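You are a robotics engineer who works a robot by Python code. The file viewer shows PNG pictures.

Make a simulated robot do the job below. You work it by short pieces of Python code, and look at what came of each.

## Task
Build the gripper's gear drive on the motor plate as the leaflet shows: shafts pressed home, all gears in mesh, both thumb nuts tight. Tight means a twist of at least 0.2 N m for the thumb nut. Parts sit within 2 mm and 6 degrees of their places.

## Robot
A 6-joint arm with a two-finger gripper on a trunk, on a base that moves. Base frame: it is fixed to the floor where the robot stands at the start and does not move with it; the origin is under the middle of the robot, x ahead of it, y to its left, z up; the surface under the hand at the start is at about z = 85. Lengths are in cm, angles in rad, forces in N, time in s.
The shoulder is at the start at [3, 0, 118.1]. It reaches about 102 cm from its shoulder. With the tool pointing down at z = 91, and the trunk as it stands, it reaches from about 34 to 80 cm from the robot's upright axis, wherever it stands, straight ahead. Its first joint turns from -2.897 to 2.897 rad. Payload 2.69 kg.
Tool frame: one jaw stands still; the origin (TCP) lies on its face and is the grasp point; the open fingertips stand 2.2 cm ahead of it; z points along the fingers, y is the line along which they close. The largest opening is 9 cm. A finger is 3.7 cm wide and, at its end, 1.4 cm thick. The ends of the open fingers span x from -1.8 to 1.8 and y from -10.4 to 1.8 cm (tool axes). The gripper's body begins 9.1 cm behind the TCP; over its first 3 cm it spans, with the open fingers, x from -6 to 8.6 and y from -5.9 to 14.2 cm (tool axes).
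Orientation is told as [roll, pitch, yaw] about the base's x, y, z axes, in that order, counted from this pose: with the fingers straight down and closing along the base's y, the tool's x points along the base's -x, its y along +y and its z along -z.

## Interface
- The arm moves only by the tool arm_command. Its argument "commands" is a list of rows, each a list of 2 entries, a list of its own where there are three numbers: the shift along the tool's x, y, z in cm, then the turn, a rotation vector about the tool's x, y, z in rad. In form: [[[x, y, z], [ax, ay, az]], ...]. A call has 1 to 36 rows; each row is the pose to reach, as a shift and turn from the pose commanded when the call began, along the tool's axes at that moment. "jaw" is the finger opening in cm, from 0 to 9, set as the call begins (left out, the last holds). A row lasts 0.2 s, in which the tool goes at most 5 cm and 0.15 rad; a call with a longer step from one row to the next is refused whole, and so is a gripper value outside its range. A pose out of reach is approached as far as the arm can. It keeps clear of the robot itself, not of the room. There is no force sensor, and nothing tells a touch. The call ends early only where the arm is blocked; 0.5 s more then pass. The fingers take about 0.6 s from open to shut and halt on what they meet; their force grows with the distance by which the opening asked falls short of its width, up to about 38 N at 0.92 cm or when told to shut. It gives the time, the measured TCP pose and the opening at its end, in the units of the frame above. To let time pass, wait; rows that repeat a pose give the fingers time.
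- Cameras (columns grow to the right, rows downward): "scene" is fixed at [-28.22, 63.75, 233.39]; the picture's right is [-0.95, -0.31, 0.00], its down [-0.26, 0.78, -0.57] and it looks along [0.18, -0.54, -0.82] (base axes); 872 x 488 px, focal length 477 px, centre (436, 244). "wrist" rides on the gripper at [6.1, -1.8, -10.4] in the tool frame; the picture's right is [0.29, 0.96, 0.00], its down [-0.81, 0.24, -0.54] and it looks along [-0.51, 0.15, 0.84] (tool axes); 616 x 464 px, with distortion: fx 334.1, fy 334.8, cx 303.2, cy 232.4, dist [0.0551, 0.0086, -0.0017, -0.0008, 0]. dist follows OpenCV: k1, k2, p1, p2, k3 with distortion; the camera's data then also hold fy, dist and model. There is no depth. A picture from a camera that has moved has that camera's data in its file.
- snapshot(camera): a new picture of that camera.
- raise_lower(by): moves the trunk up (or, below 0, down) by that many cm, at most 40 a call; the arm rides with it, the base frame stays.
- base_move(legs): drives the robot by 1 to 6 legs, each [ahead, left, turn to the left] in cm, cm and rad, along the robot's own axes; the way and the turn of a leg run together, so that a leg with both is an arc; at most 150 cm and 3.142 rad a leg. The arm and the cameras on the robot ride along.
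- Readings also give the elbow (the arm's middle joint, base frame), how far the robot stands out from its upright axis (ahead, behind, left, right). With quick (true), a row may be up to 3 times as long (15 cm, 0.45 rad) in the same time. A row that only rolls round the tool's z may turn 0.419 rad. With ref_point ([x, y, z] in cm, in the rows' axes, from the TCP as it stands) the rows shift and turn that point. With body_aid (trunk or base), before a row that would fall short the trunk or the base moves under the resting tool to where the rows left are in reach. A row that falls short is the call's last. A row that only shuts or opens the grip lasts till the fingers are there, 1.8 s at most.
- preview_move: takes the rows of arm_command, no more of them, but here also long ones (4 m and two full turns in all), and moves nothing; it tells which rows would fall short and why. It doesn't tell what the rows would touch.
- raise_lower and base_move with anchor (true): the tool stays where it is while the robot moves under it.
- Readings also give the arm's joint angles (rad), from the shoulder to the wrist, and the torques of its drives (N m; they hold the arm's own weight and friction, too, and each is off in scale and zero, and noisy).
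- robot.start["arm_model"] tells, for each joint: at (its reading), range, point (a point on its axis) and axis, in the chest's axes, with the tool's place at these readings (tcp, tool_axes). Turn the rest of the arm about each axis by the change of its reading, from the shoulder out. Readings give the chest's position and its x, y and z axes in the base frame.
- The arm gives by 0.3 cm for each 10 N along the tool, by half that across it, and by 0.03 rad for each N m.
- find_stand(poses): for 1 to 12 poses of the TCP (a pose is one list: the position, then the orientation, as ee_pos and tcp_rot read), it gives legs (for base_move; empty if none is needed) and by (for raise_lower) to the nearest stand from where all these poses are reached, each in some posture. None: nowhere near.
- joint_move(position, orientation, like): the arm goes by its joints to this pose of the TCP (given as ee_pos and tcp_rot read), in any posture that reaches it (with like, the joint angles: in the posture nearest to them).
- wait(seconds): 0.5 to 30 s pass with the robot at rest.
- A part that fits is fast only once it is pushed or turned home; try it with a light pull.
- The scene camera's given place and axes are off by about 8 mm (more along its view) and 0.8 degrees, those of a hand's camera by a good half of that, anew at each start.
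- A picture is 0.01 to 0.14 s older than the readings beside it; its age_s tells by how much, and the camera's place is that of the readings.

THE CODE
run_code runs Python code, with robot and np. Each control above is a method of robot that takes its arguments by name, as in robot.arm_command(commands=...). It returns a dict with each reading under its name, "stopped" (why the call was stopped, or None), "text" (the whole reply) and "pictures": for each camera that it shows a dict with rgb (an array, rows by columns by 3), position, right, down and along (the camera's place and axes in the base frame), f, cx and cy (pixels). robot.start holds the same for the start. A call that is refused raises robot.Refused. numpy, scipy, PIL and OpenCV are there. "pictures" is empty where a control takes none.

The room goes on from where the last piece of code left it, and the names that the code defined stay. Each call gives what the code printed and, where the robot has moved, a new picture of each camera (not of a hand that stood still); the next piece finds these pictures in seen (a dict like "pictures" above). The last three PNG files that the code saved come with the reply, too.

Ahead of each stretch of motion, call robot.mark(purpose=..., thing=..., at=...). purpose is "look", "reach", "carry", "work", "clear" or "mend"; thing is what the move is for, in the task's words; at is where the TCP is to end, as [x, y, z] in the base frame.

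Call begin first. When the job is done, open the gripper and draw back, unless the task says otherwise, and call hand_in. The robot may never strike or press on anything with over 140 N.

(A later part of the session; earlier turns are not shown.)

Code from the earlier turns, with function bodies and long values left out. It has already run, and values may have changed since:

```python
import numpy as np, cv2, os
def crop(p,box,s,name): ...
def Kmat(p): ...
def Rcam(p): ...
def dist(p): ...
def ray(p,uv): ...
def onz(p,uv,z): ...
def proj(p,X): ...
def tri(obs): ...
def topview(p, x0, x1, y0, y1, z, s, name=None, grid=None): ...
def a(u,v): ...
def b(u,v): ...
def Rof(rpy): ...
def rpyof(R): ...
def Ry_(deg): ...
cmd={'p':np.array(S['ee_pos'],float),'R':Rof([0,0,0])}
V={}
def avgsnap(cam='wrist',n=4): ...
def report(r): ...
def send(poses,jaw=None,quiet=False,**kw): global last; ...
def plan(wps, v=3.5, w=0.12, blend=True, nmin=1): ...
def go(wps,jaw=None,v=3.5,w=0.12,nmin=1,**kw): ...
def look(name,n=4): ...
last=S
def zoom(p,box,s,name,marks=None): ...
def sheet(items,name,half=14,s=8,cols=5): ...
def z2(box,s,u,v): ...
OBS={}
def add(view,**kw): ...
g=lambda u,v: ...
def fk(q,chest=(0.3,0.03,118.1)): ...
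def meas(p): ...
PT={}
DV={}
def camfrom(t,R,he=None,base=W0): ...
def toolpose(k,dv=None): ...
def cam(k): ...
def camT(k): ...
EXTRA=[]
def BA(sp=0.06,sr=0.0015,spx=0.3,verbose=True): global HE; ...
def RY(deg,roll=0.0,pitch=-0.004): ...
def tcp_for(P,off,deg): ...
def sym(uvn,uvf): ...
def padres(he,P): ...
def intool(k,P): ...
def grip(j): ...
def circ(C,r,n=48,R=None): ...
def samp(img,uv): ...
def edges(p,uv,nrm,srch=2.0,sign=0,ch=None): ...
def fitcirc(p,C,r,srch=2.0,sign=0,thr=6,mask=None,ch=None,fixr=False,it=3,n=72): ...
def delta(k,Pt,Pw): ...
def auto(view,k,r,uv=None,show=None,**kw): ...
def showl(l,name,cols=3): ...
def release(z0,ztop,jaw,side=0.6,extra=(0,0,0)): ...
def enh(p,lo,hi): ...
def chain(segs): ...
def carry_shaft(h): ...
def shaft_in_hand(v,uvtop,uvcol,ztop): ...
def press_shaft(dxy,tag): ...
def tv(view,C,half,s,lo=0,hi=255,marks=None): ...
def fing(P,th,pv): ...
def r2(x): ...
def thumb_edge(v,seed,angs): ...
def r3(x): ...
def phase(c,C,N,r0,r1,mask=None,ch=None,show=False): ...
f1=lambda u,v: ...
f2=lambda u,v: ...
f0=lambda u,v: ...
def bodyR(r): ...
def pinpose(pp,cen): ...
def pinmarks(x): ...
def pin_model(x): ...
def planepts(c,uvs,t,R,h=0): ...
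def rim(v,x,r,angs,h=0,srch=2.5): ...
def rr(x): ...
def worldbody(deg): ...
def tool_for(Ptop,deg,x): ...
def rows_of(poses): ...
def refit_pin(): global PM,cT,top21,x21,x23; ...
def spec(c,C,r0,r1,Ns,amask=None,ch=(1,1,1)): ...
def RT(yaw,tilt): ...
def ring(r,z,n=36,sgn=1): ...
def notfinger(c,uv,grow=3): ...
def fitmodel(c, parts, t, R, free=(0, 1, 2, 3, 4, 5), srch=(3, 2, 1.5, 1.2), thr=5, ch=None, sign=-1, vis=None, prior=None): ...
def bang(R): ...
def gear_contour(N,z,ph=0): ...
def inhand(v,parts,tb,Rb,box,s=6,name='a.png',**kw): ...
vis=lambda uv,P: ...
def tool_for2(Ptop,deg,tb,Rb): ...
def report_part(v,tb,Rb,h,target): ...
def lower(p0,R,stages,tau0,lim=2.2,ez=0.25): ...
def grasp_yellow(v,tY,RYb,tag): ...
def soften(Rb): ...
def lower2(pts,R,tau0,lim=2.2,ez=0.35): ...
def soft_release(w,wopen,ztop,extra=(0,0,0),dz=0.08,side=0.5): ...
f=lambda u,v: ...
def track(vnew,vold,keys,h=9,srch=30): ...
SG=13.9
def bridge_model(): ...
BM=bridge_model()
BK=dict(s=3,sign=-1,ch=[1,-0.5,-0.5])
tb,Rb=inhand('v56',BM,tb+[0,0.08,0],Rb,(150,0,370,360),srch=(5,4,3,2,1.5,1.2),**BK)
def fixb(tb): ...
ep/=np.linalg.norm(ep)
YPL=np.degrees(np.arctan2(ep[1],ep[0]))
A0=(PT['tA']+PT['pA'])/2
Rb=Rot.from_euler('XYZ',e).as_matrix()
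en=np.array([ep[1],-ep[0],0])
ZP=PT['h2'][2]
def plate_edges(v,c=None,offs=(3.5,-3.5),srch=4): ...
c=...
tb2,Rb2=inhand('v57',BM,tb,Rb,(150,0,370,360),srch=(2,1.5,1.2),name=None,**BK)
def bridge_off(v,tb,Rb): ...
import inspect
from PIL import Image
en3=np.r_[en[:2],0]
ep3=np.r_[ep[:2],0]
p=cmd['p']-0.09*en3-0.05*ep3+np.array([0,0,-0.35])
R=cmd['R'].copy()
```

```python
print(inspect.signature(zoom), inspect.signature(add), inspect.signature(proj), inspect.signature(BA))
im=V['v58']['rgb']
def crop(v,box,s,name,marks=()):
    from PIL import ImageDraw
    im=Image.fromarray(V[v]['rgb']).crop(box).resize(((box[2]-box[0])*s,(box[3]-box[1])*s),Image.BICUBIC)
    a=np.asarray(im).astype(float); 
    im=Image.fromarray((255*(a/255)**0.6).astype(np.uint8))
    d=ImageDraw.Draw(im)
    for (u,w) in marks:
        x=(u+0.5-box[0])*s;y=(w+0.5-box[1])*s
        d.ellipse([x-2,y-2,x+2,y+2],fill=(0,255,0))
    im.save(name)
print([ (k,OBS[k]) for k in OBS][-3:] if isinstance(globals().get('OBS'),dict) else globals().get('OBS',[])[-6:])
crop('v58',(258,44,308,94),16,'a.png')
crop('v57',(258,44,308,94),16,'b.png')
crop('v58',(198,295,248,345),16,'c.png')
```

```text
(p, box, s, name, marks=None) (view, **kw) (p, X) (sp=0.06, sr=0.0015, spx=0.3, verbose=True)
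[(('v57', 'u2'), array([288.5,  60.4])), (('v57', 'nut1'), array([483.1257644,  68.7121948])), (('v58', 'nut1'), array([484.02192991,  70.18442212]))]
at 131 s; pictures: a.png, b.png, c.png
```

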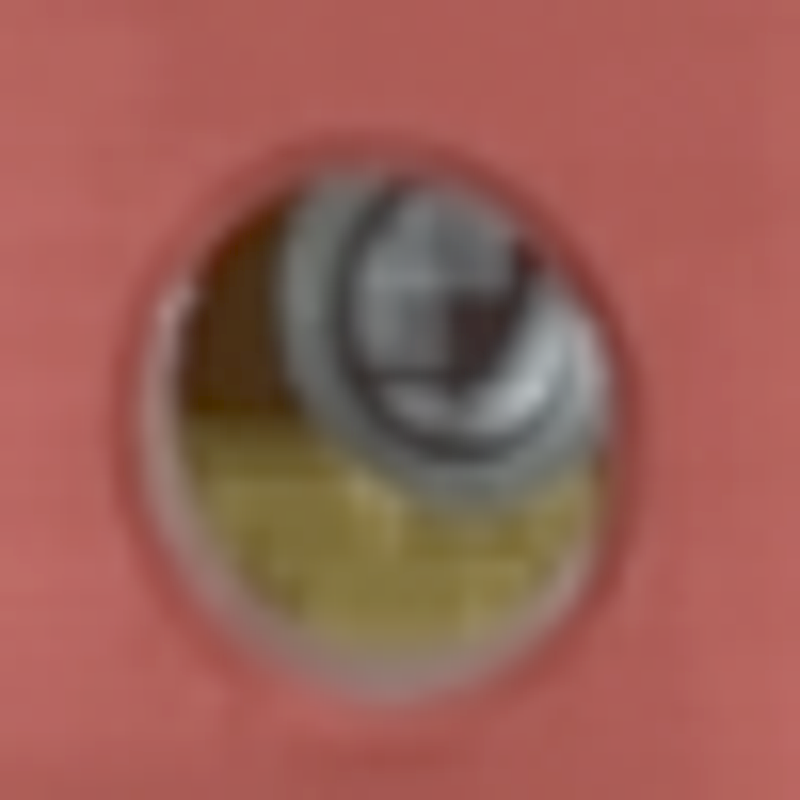

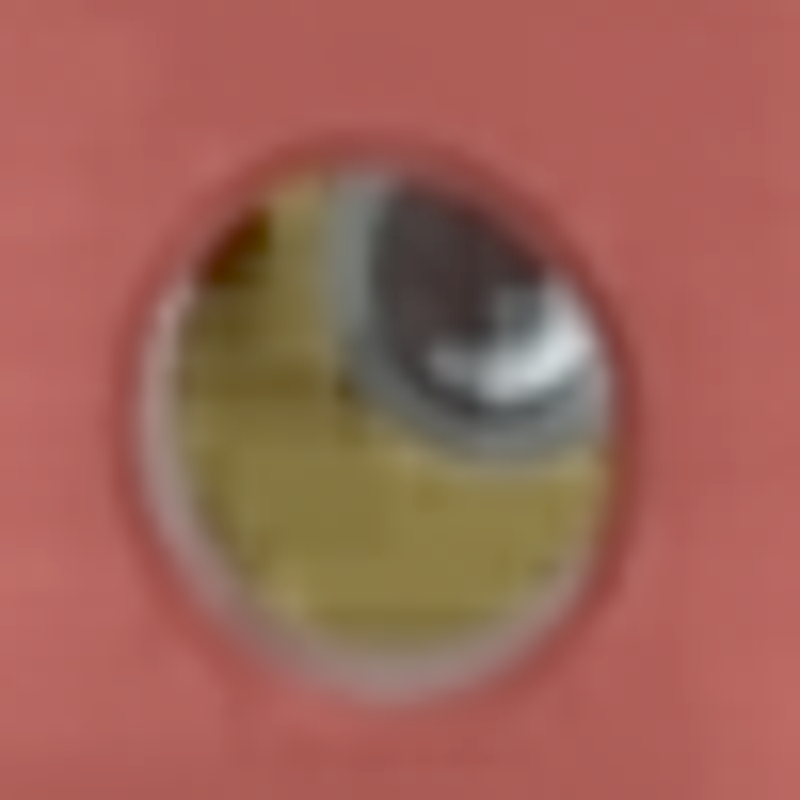

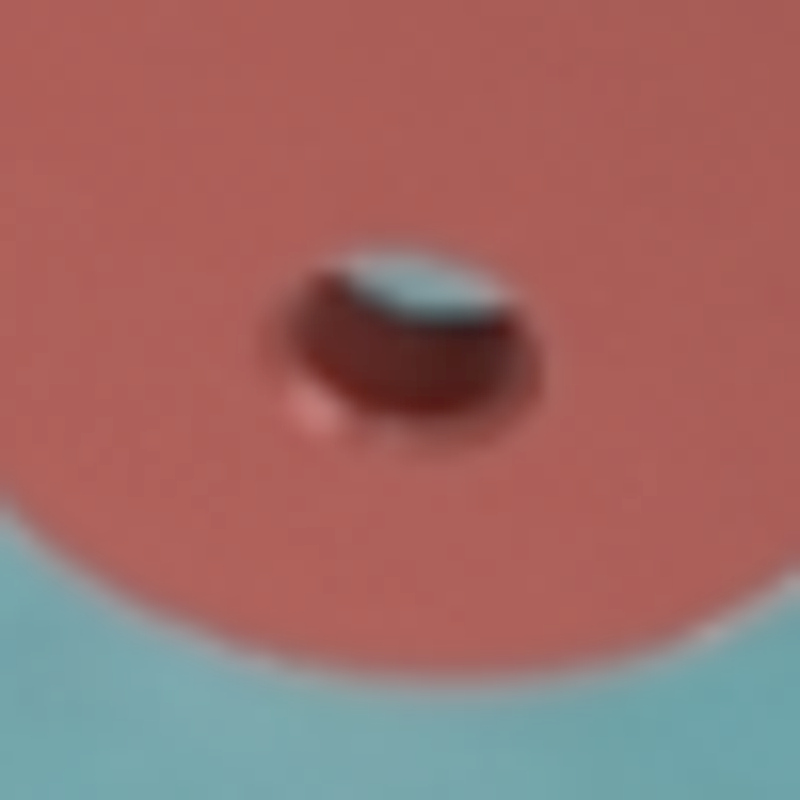

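```python
add('v58',u2=(286.1,62.7))
BA(verbose=False)
print(bridge_off('v57',tb2,Rb2))
print(bridge_off('v58',tb2,Rb2))
print(toolpose('v57')[0],toolpose('v58')[0])
```

```text
cost 146.6 HE [ 0.2094  0.5503 -0.1084 -0.0033 -0.0073 -0.0025] sd [0.023  0.0281 0.1769 0.0008 0.0007 0.0009]
DV [ 0.017 -0.006 -0.021 -0.    -0.001  0.001] yaw 97.389 97.36800172292025 axis [-0.0052  0.0055 -1.    ]
tA along -0.070 across -0.122 dz -0.767
tB along -0.084 across -0.115 dz -0.888
 | off 3.363 slope 0.0022 n13 | off -3.335 slope -0.0018 n28
[array([-0.1117969 , -0.08529756, -0.767359  ]), array([-0.10296718, -0.09777898, -0.88750684])]
DV [-0.038 -0.074 -0.013 -0.001 -0.     0.001] yaw 97.411 97.36800172292025 axis [-0.0058  0.0055 -1.    ]
tA along -0.019 across -0.066 dz -0.435
tB along -0.033 across -0.051 dz -0.556
 | off 3.357 slope 0.0005 n12 | off -3.335 slope -0.0023 n24
[array([-0.06307104, -0.02760451, -0.43467232]), array([-0.04659418, -0.03908602, -0.55589122])]
[47.45911799 40.73834228 97.95828836] [47.40613222 40.67946273 97.62729593]
at 131 s; pictures: none, as the robot has not moved
```

```python
R=cmd['R'].copy()
p0=cmd['p']-0.025*en3-0.01*ep3
pts=[p0+np.array([0,0,-d]) for d in (0.3,0.55,0.8,1.0,1.15)]
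r=send([(p,R) for p in pts])
look('v59')
print(auto('v59','nut1',0.34,sign=1,srch=3))
crop('v59',(258,44,308,94),16,'a.png')
crop('v59',(232,155,282,205),16,'b.png')
crop('v59',(198,295,248,345),16,'c.png')
```

```text
t 132.5 ee [47.16, 40.68, 96.71] rot [0.002, -0.007, 1.694] w 2.9 | cmd [47.23 40.63 96.54] err [-0.07  0.05  0.17] [ 0.0047  0.005  -0.001 ] stopped None
   q [-0.742, 0.757, 0.0, 1.618, 0.007, 0.759, -0.96] tau [-0.37, -27.27, 0.09, -6.57, -0.14, 0.51, -0.01] chest [0.22, 0.34, 118.15]
v59 cam in tool [  6.15  -2.   -10.33]
v59 nut1 r 0.342 n 72 sd 0.007 uv [491.1  73.2] off [-0.12  0.05  0.  ]
(array([38.61053785, 33.13384134, 86.5497344 ]), np.float64(0.3422848889909505))
at 132 s; pictures: scene, wrist, a.png, b.png, c.png
```

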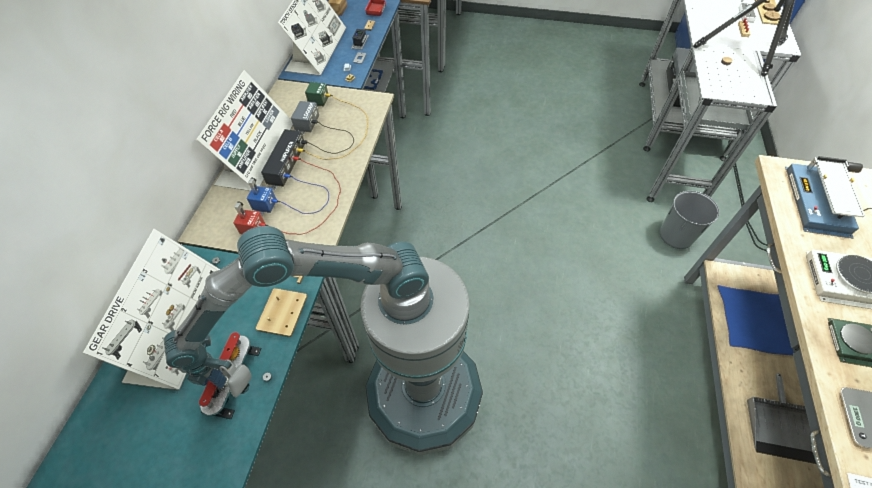

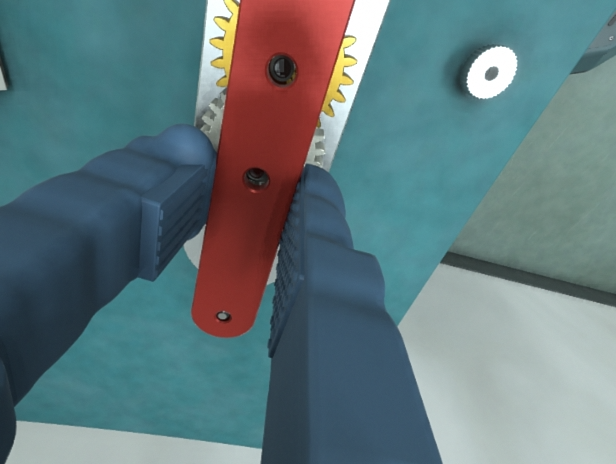

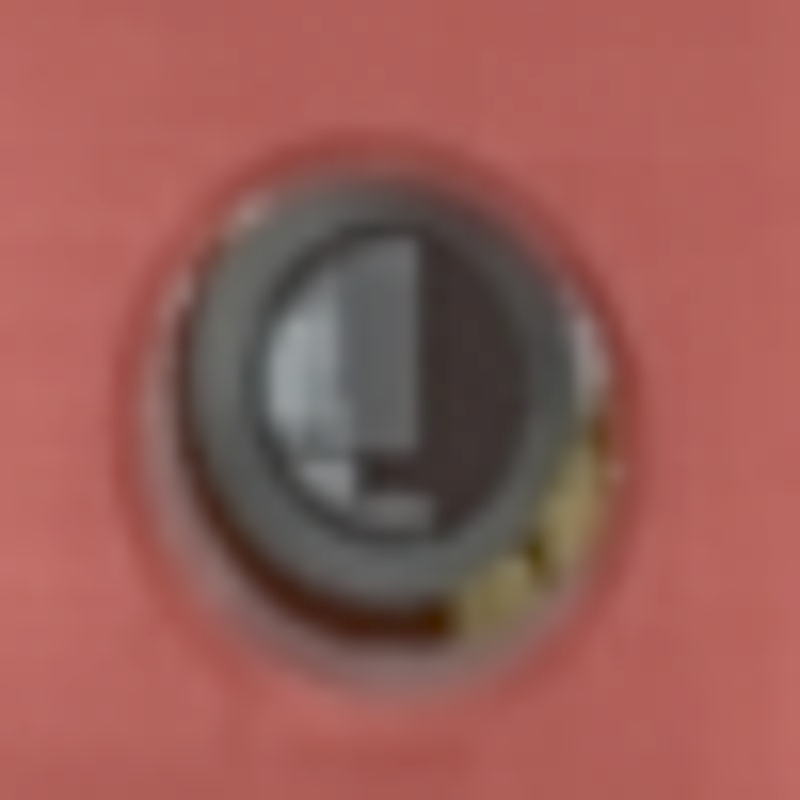

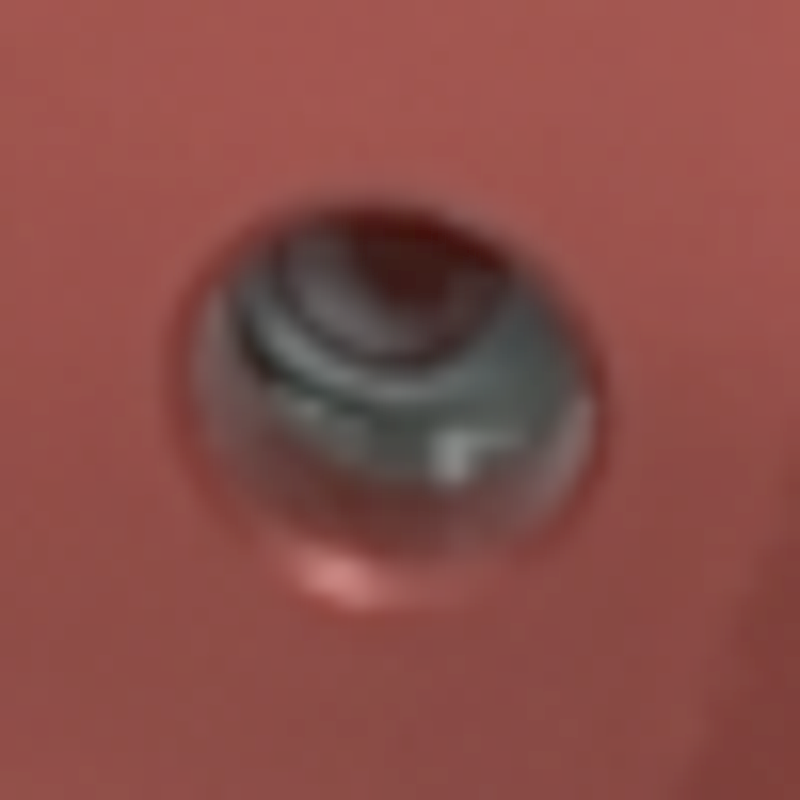

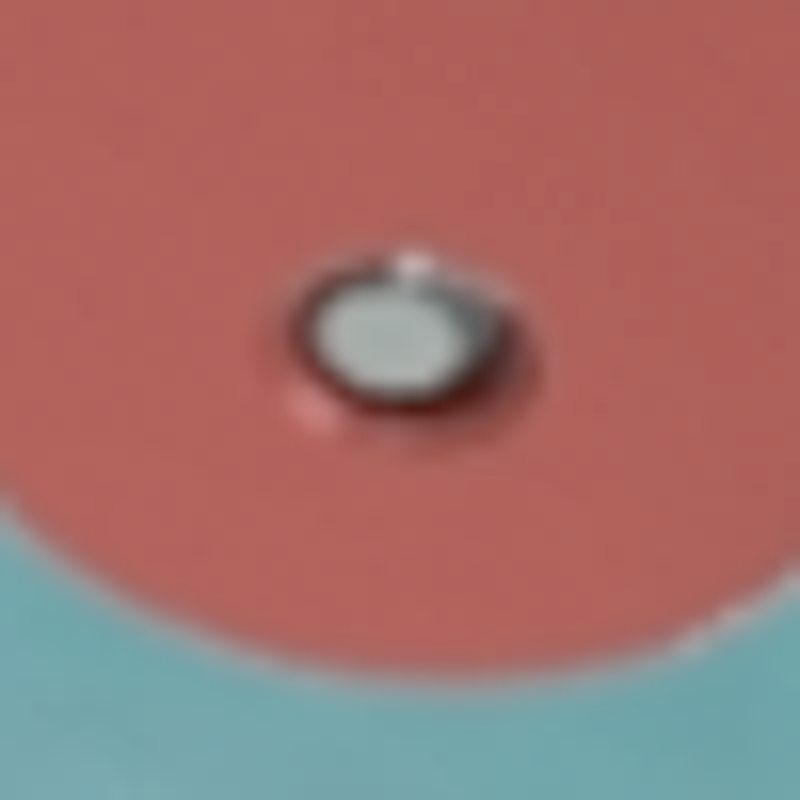

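```python
p0=cmd['p']+0.02*en3
pts=[p0+np.array([0,0,-d]) for d in (0.2,0.4,0.6,0.75)]
r=send([(p,R) for p in pts])
tau=last['joint torques'][1]; ez=last['ee_pos'][2]-cmd['p'][2]
if tau<-25 and ez<0.35:
    pts=[p0+np.array([0,0,-d]) for d in (0.95,1.15,1.3)]
    r=send([(p,R) for p in pts])
look('v60')
print(auto('v60','nut1',0.34,sign=1,srch=3))
Image.fromarray(V['v60']['rgb']).resize((1232,928),Image.LANCZOS).save('a.png')
crop('v60',(198,285,248,335),16,'c.png')
```

```text
t 133.6 ee [47.33, 40.73, 95.89] rot [0.002, -0.007, 1.694] w 2.9 | cmd [47.25 40.63 95.79] err [0.08 0.1  0.1 ] [ 0.0047  0.005  -0.001 ] stopped None
   q [-0.742, 0.77, 0.0, 1.62, 0.005, 0.747, -0.958] tau [-2.07, -26.07, 0.07, -6.78, 0.15, 0.39, 0.05] chest [0.23, 0.32, 118.15]
t 134.4 ee [47.3, 40.66, 95.25] rot [0.002, -0.007, 1.694] w 2.9 | cmd [47.25 40.63 95.24] err [0.05 0.03 0.01] [ 0.0047  0.005  -0.001 ] stopped None
   q [-0.742, 0.778, 0.0, 1.618, 0.007, 0.738, -0.96] tau [-0.86, -27.26, -0.05, -7.1, -0.24, 0.33, 0.07] chest [0.22, 0.33, 118.15]
v60 cam in tool [  6.13  -1.88 -10.59]
v60 nut1 r 0.342 n 72 sd 0.007 uv [502.4  76.8] off [-0.    0.03  0.  ]
(array([38.73345818, 33.11164   , 86.5497344 ]), np.float64(0.34168223368602296))
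at 134 s; pictures: scene, wrist, a.png, c.png
```

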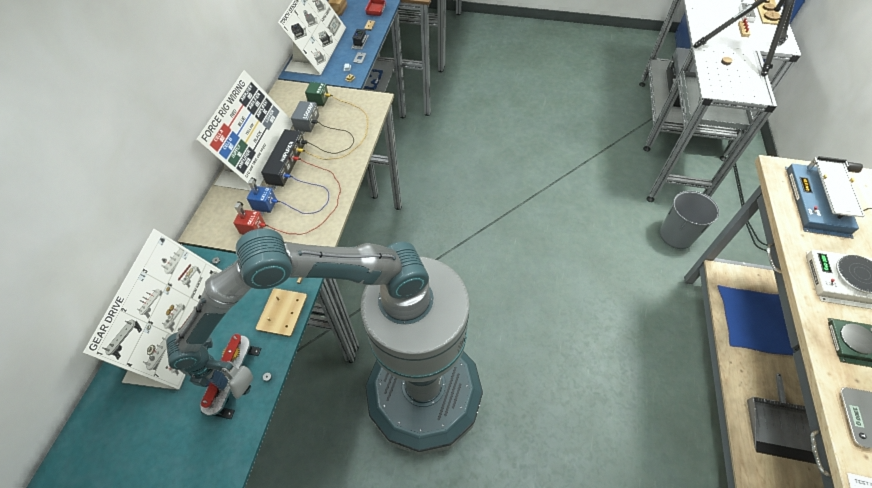

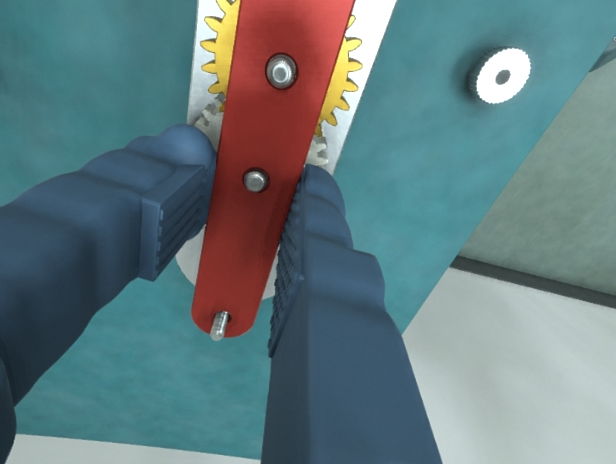

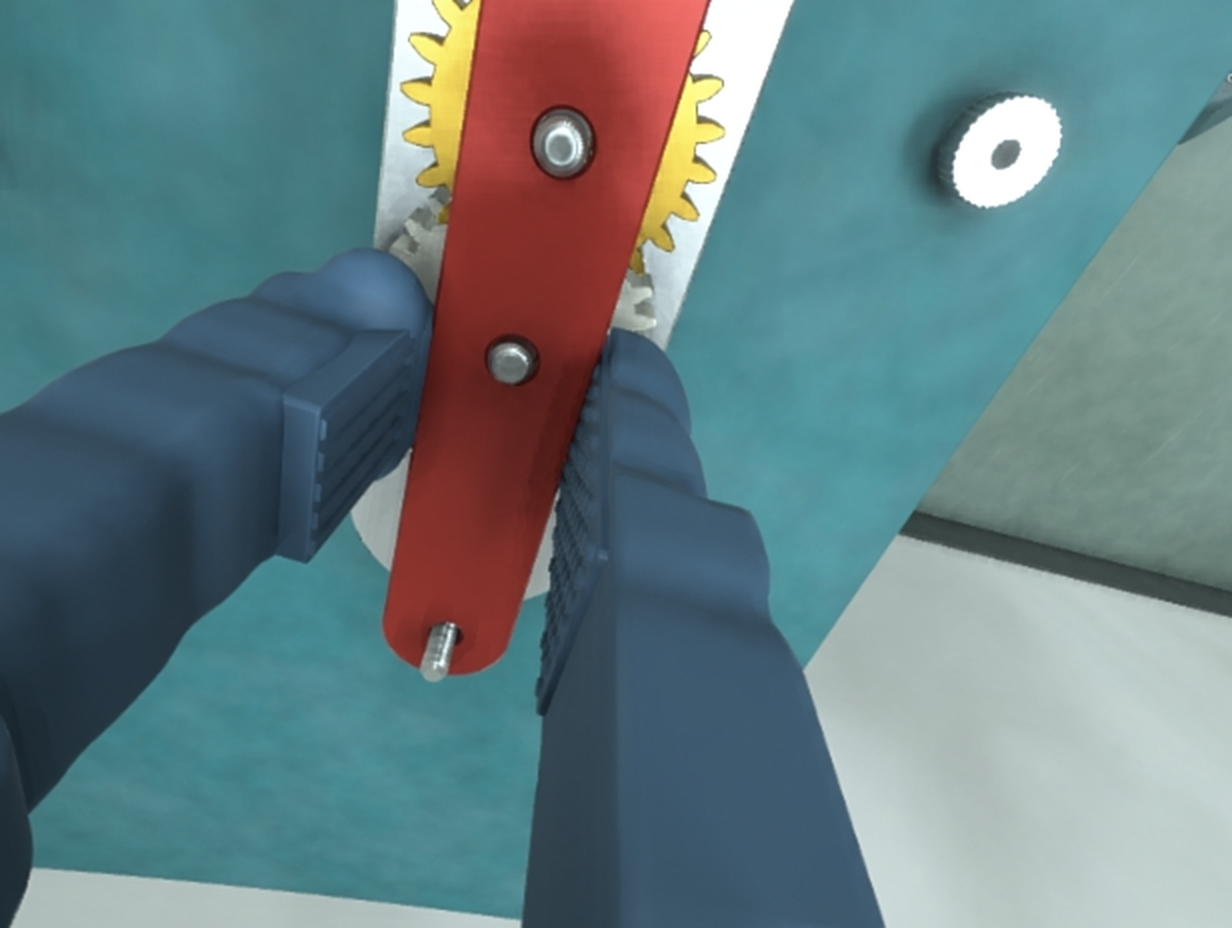

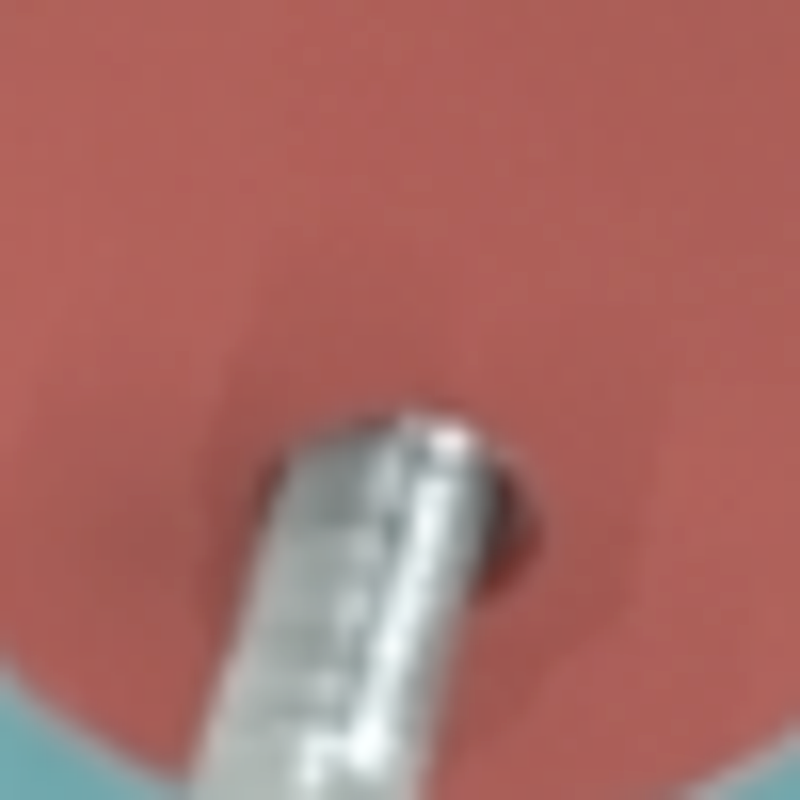

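```python
crop('v60',(258,48,308,98),16,'a.png',marks=[proj(cam('v60'),PT['u2'])])
crop('v60',(195,295,245,345),16,'b.png',marks=[proj(cam('v60'),PT['tB'])])
print(proj(cam('v60'),PT['u2']),proj(cam('v60'),PT['tB']))
BA(verbose=False)
bridge_off('v60',tb2,Rb2)
c=cam('v60'); N=PT['nut1']
mk=[]
for a in np.linspace(0,2*np.pi,40,endpoint=False):
    mk.append(proj(c,N+1.25*np.array([np.cos(a),np.sin(a),0])))
    mk.append(proj(c,N+1.25*np.array([np.cos(a),np.sin(a),0])-[0,0,1.0]))
crop('v60',(455,35,545,115),11,'c.png',marks=mk)
```

```text
Traceback (most recent call last):
  File "code99", line 1, in <module>
    crop('v60',(258,48,308,98),16,'a.png',marks=[proj(cam('v60'),PT['u2'])])
    ~~~~^^^^^^^^^^^^^^^^^^^^^^^^^^^^^^^^^^^^^^^^^^^^^^^^^^^^^^^^^^^^^^^^^^^^
  File "code95", line 9, in crop
    for (u,w) in marks:
        ^^^^^
ValueError: not enough values to unpack (expected 2, got 1)
at 134 s; pictures: none, as the robot has not moved
```

```python
def pj(v,P): return np.asarray(proj(cam(v),P)).reshape(-1,2)
def crop(v,box,s,name,marks=(),g=0.6):
    from PIL import ImageDraw
    im=Image.fromarray(V[v]['rgb']).crop(box).resize(((box[2]-box[0])*s,(box[3]-box[1])*s),Image.BICUBIC)
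    a=np.asarray(im).astype(float); 
    im=Image.fromarray((255*(a/255)**g).astype(np.uint8))
    d=ImageDraw.Draw(im)
    for (u,w) in np.asarray(marks,float).reshape(-1,2):
        x=(u+0.5-box[0])*s;y=(w+0.5-box[1])*s
        d.ellipse([x-2,y-2,x+2,y+2],fill=(0,255,0))
    im.save(name)
BA(verbose=False)
bridge_off('v60',tb2,Rb2)
crop('v60',(258,48,308,98),16,'a.png',marks=pj('v60',PT['u2']))
crop('v60',(195,295,245,345),16,'b.png',marks=pj('v60',PT['tB']))
N=PT['nut1']
a=np.linspace(0,2*np.pi,40,endpoint=False); C=np.c_[np.cos(a),np.sin(a),0*a]
crop('v60',(455,35,545,115),11,'c.png',marks=pj('v60',np.r_[N+1.25*C,N+1.25*C-[0,0,1.0]]),g=0.8)
```

```text
cost 148.2 HE [ 0.2123  0.5502 -0.1199 -0.0033 -0.0073 -0.0026] sd [0.0228 0.0281 0.1767 0.0008 0.0007 0.0009]
DV [-0.002 -0.021  0.003 -0.     0.     0.   ] yaw 97.405 97.36800172292025 axis [-0.006  0.007 -1.   ]
tA along 0.021 across 0.009 dz 1.879
tB along 0.010 across 0.020 dz 1.727
 | off 3.404 slope 0.0124 n12
at 134 s; pictures: a.png, b.png, c.png
```

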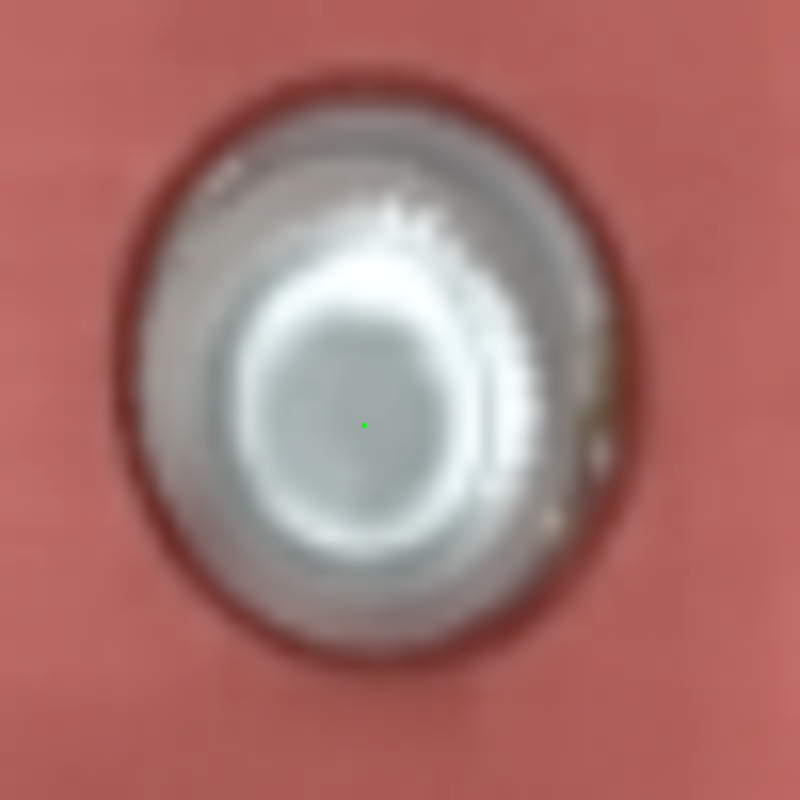

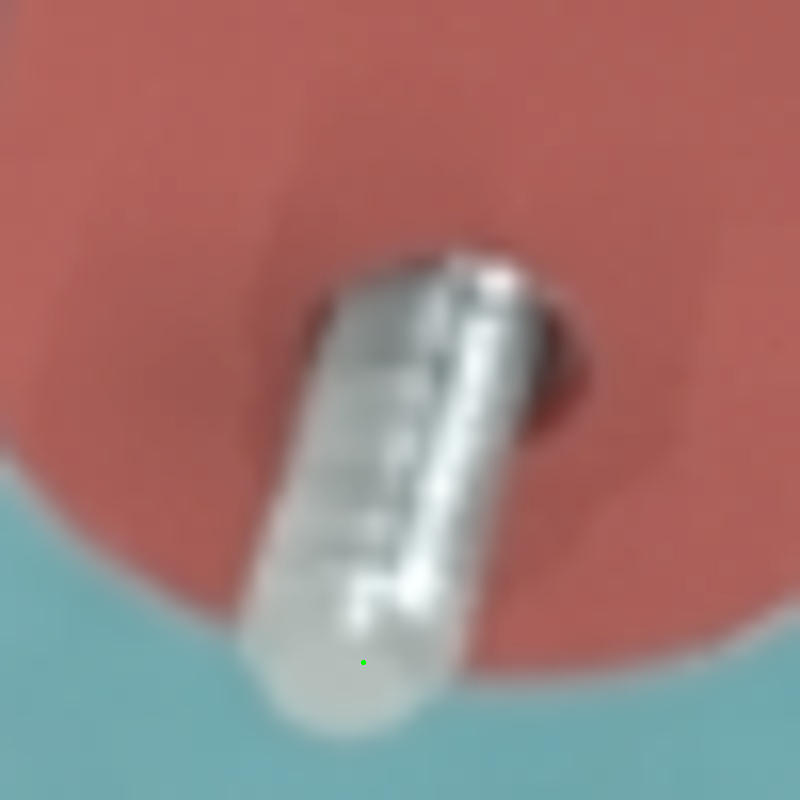

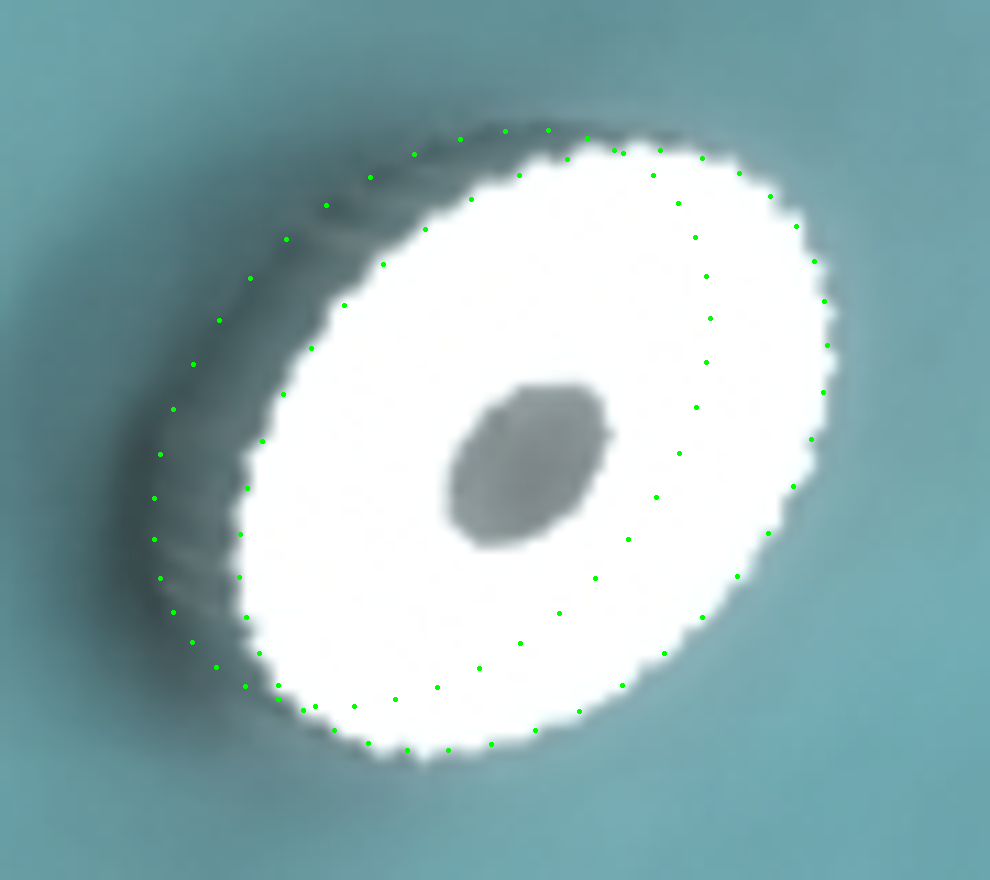

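```python
am=robot.start['arm_model']; print(am)
print([ (k,np.round(V[k]['ee'],0).tolist(),np.round(np.degrees(V[k]['rot'][2]))) for k in V])
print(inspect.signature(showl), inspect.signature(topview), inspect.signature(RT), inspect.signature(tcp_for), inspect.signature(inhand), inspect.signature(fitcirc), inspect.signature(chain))
```

```text
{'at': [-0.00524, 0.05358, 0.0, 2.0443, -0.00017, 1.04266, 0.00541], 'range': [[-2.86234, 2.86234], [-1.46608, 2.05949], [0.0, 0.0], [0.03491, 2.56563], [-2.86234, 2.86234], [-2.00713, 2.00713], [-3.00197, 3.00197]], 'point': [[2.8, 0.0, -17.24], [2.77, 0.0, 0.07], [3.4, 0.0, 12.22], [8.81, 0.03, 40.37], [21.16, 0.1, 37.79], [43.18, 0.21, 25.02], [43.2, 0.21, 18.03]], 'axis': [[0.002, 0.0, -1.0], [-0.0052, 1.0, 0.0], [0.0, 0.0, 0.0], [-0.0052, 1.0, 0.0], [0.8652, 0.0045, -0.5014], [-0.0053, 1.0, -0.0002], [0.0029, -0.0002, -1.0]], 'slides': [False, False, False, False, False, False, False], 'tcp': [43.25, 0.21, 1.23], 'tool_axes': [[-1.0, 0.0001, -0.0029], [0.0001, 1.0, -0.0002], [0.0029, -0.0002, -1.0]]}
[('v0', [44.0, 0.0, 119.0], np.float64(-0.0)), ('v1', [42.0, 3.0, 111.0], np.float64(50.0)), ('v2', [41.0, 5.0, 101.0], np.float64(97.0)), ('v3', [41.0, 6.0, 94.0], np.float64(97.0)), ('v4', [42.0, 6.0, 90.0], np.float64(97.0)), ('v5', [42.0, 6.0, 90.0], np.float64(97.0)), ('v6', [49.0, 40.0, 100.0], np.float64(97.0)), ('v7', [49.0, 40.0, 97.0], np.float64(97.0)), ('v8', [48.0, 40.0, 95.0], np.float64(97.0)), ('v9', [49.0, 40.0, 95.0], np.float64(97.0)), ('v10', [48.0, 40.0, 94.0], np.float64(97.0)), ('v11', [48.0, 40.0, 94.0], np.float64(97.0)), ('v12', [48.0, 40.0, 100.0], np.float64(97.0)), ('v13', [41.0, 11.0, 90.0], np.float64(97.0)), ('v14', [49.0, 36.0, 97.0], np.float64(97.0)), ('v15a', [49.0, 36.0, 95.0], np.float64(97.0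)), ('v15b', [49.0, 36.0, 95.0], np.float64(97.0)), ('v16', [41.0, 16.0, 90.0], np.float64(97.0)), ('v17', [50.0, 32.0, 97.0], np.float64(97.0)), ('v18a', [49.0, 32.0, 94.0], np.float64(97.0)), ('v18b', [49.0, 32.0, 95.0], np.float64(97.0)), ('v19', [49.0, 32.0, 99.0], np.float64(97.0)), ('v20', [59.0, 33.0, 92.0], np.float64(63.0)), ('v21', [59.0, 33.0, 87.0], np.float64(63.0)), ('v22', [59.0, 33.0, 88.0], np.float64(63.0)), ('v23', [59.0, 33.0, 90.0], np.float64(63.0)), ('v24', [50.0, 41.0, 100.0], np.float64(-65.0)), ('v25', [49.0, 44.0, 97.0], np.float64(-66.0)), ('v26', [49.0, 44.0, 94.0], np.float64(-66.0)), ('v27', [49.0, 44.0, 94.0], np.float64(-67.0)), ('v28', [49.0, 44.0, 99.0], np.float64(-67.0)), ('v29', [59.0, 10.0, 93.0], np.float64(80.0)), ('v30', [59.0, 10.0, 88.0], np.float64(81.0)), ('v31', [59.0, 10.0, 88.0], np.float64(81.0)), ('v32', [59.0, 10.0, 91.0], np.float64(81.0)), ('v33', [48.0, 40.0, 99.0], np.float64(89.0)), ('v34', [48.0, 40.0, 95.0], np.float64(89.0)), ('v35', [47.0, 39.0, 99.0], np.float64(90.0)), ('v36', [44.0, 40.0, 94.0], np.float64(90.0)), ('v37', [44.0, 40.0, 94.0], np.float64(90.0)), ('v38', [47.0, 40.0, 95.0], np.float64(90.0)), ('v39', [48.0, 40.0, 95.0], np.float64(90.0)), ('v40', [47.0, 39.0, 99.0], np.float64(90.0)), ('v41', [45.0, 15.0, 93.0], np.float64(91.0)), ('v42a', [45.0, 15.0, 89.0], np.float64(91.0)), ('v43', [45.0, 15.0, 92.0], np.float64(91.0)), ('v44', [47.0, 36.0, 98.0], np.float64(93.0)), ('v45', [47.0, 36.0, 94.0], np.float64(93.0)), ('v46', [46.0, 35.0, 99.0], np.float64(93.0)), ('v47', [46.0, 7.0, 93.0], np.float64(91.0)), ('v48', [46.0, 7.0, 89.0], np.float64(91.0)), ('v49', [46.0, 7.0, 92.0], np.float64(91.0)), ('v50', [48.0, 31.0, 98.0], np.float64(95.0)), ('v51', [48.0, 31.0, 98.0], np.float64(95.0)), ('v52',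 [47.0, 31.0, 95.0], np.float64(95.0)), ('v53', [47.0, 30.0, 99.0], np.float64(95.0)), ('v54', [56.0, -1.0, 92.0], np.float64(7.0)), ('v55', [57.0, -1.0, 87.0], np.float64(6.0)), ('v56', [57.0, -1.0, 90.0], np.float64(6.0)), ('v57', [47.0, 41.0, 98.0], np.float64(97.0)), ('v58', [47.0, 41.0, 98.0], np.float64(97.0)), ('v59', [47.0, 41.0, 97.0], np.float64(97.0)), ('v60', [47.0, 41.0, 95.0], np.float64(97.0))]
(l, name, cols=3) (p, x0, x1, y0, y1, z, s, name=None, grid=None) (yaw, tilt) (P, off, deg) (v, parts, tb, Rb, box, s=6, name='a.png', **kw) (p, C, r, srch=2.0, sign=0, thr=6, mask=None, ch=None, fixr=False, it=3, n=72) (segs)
at 134 s; pictures: none, as the robot has not moved
```

```python
import cv2
A=np.array([63.36,45.38,85.05]);B=np.array([71.8,4.28,85.05])
ex=(B-A)/np.linalg.norm(B-A); nb=np.array([-ex[1],ex[0],0]); 
if nb[0]<0: nb=-nb
up=nb*np.cos(np.radians(58))+np.array([0,0,1])*np.sin(np.radians(58))
def leaf(v,s=30):
    U,W=np.meshgrid(np.arange(0,42,1/s),np.arange(29.7,0,-1/s))
    P=A+U[...,None]*ex+W[...,None]*up
    c=cam(v)
    d=(P.reshape(-1,3)-np.array(c['position']))
    zc=d@np.array(c['along'])
    uv=pj(v,P.reshape(-1,3)); uv[zc<0.55*np.linalg.norm(d,axis=1)]=-10
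    uv=uv.reshape(U.shape+(2,)).astype(np.float32)
    ok=((uv[...,0]>0)&(uv[...,0]<615)&(uv[...,1]>0)&(uv[...,1]<463))
    return cv2.remap(V[v]['rgb'],uv[...,0],uv[...,1],cv2.INTER_CUBIC),ok.mean()
sc={v:leaf(v,3)[1] for v in V}
print(sorted(sc.items(),key=lambda x:-x[1])[:8])
best=sorted(sc,key=lambda x:-sc[x])[:3]
for v,n in zip(best,'abc'): Image.fromarray(leaf(v)[0]).save(n+'.png')
```

```text
[('v0', np.float64(0.8945326278659612)), ('v24', np.float64(0.5935626102292769)), ('v1', np.float64(0.5921516754850088)), ('v28', np.float64(0.5174603174603175)), ('v25', np.float64(0.44664902998236333)), ('v27', np.float64(0.345679012345679)), ('v26', np.float64(0.3350088183421517)), ('v29', np.float64(0.15679012345679014))]
at 134 s; pictures: a.png, b.png, c.png
```

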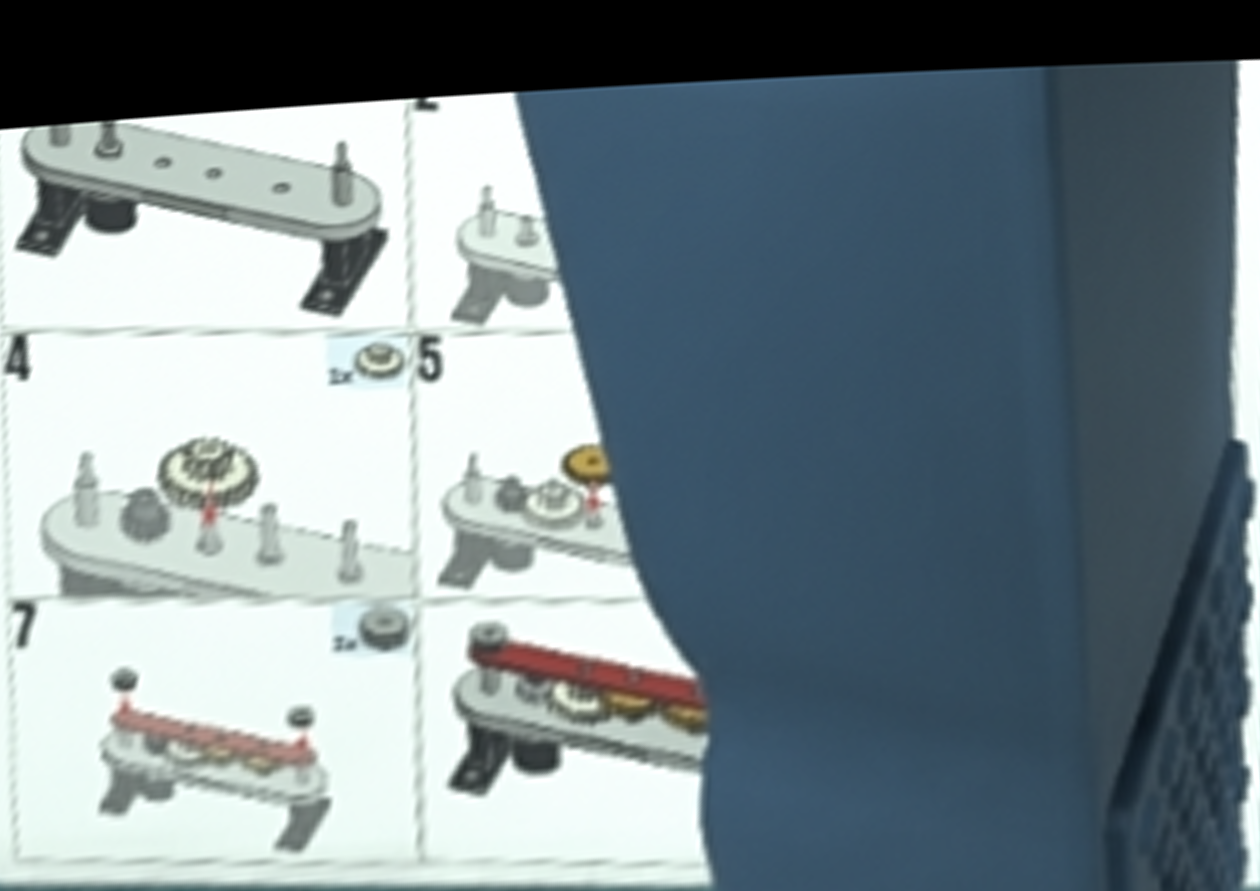

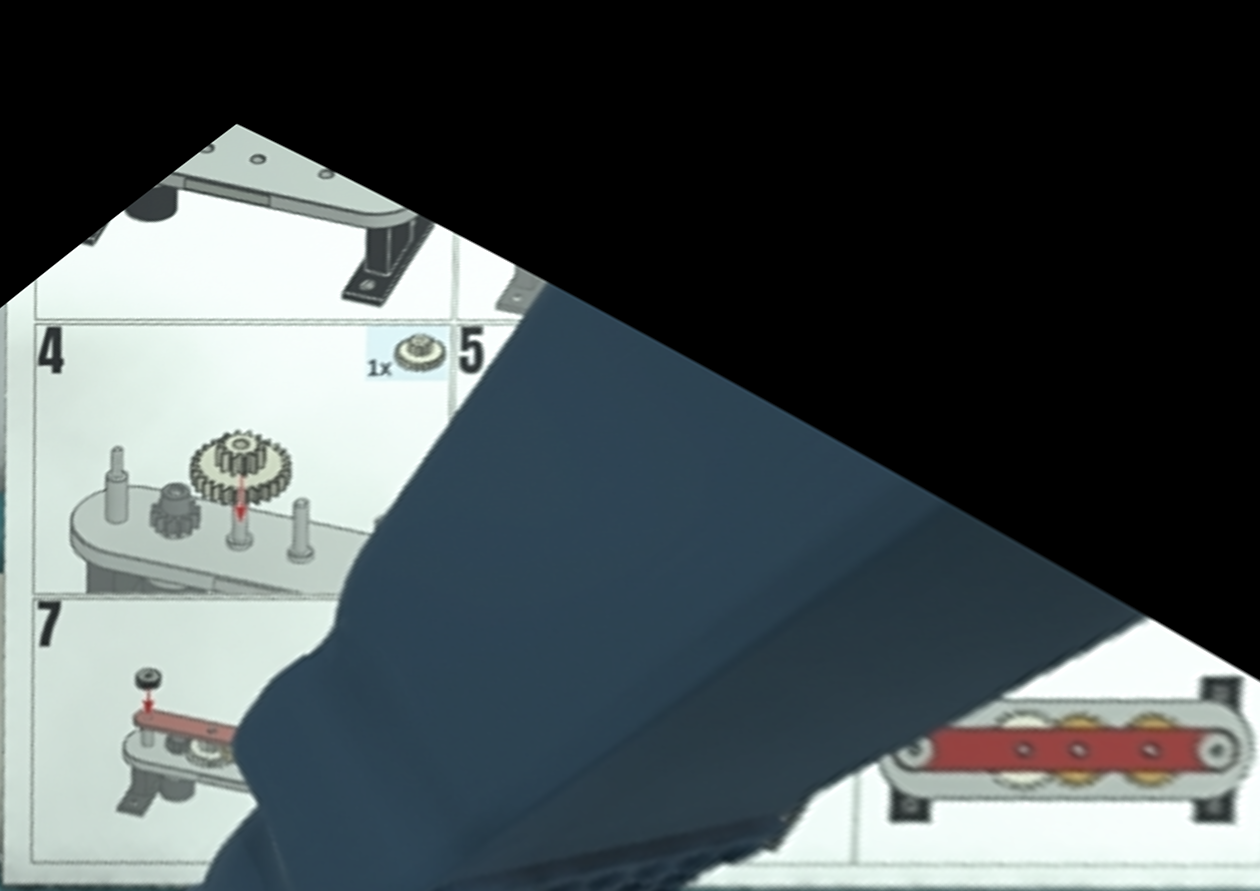

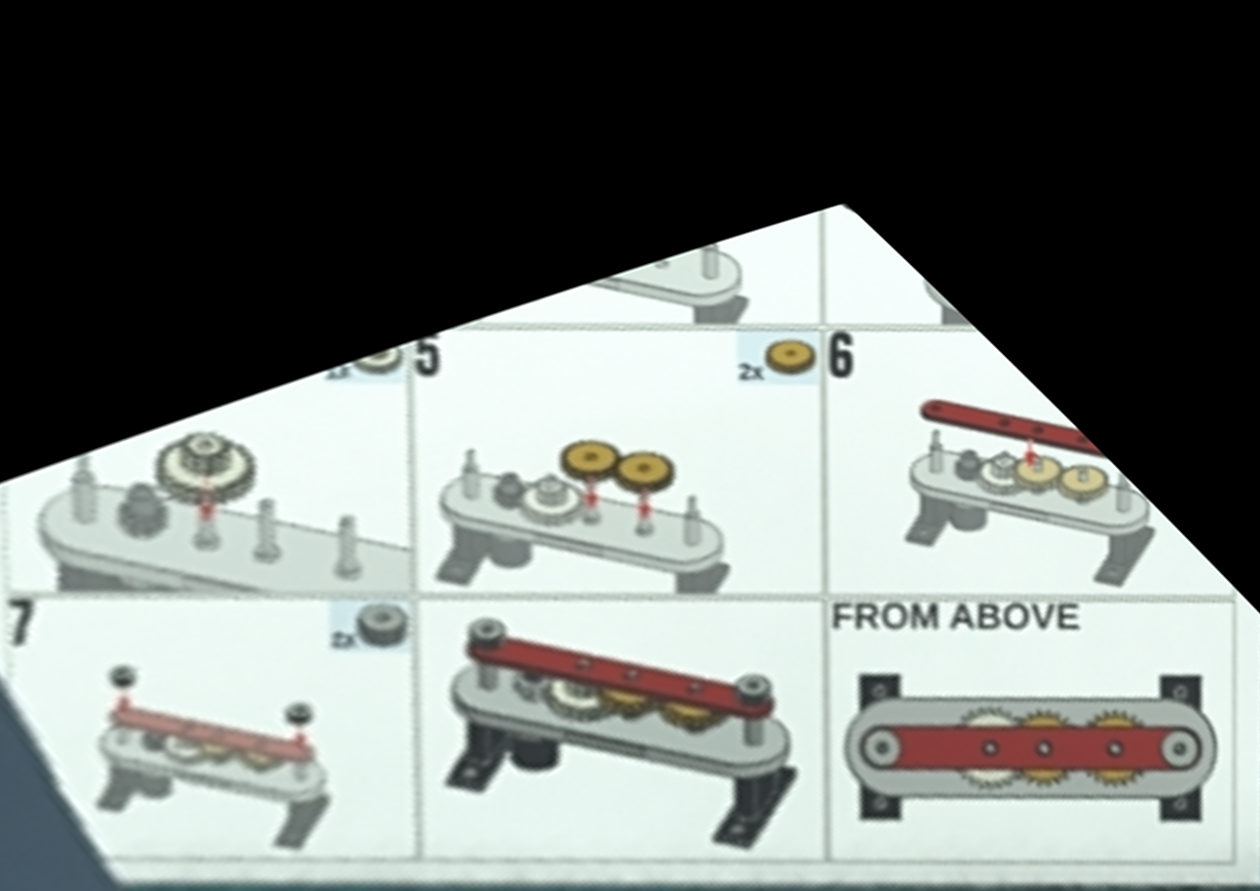

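```python
R=cmd['R'].copy()
r=send([(cmd['p']+np.array([0,0,-0.12]),R)])
robot.mark(purpose='clear',thing='bridge',at=[46.5,40.0,98.5])
soft_release(2.95,3.8,98.5,extra=(-0.3,-0.3,0))
look('v61')
print(auto('v61','nut1',0.34,sign=1,srch=3))
Image.fromarray(V['v61']['rgb']).resize((1232,928),Image.LANCZOS).save('a.png')
```

```text
t 134.9 ee [47.33, 40.66, 95.21] rot [0.002, -0.005, 1.694] w 2.9 | cmd [47.25 40.63 95.12] err [0.08 0.03 0.09] [ 0.0027  0.0048 -0.001 ] stopped None
   q [-0.742, 0.78, 0.0, 1.616, 0.005, 0.738, -0.96] tau [-0.75, -26.39, 0.02, -6.51, -0.15, 0.06, -0.08] chest [0.2, 0.32, 118.15]
t 137.8 ee [46.43, 40.44, 98.69] rot [0.003, -0.005, 1.697] w 3.84 | cmd [46.41 40.26 98.5 ] err [0.02 0.18 0.19] [0.0026 0.0058 0.002 ] stopped None
   q [-0.747, 0.714, 0.0, 1.637, 0.005, 0.787, -0.955] tau [-1.59, -25.71, 0.11, -7.44, -0.1, 0.16, 0.05] chest [0.19, 0.29, 118.15]
v61 cam in tool [  6.09  -1.9  -10.35]
v61 nut1 r 0.351 n 72 sd 0.009 uv [459.8  67.6] off [-0.03  0.11  0.  ]
(array([38.69474483, 33.19143485, 86.55950174]), np.float64(0.3509895898512552))
at 138 s; pictures: scene, wrist, a.png
```

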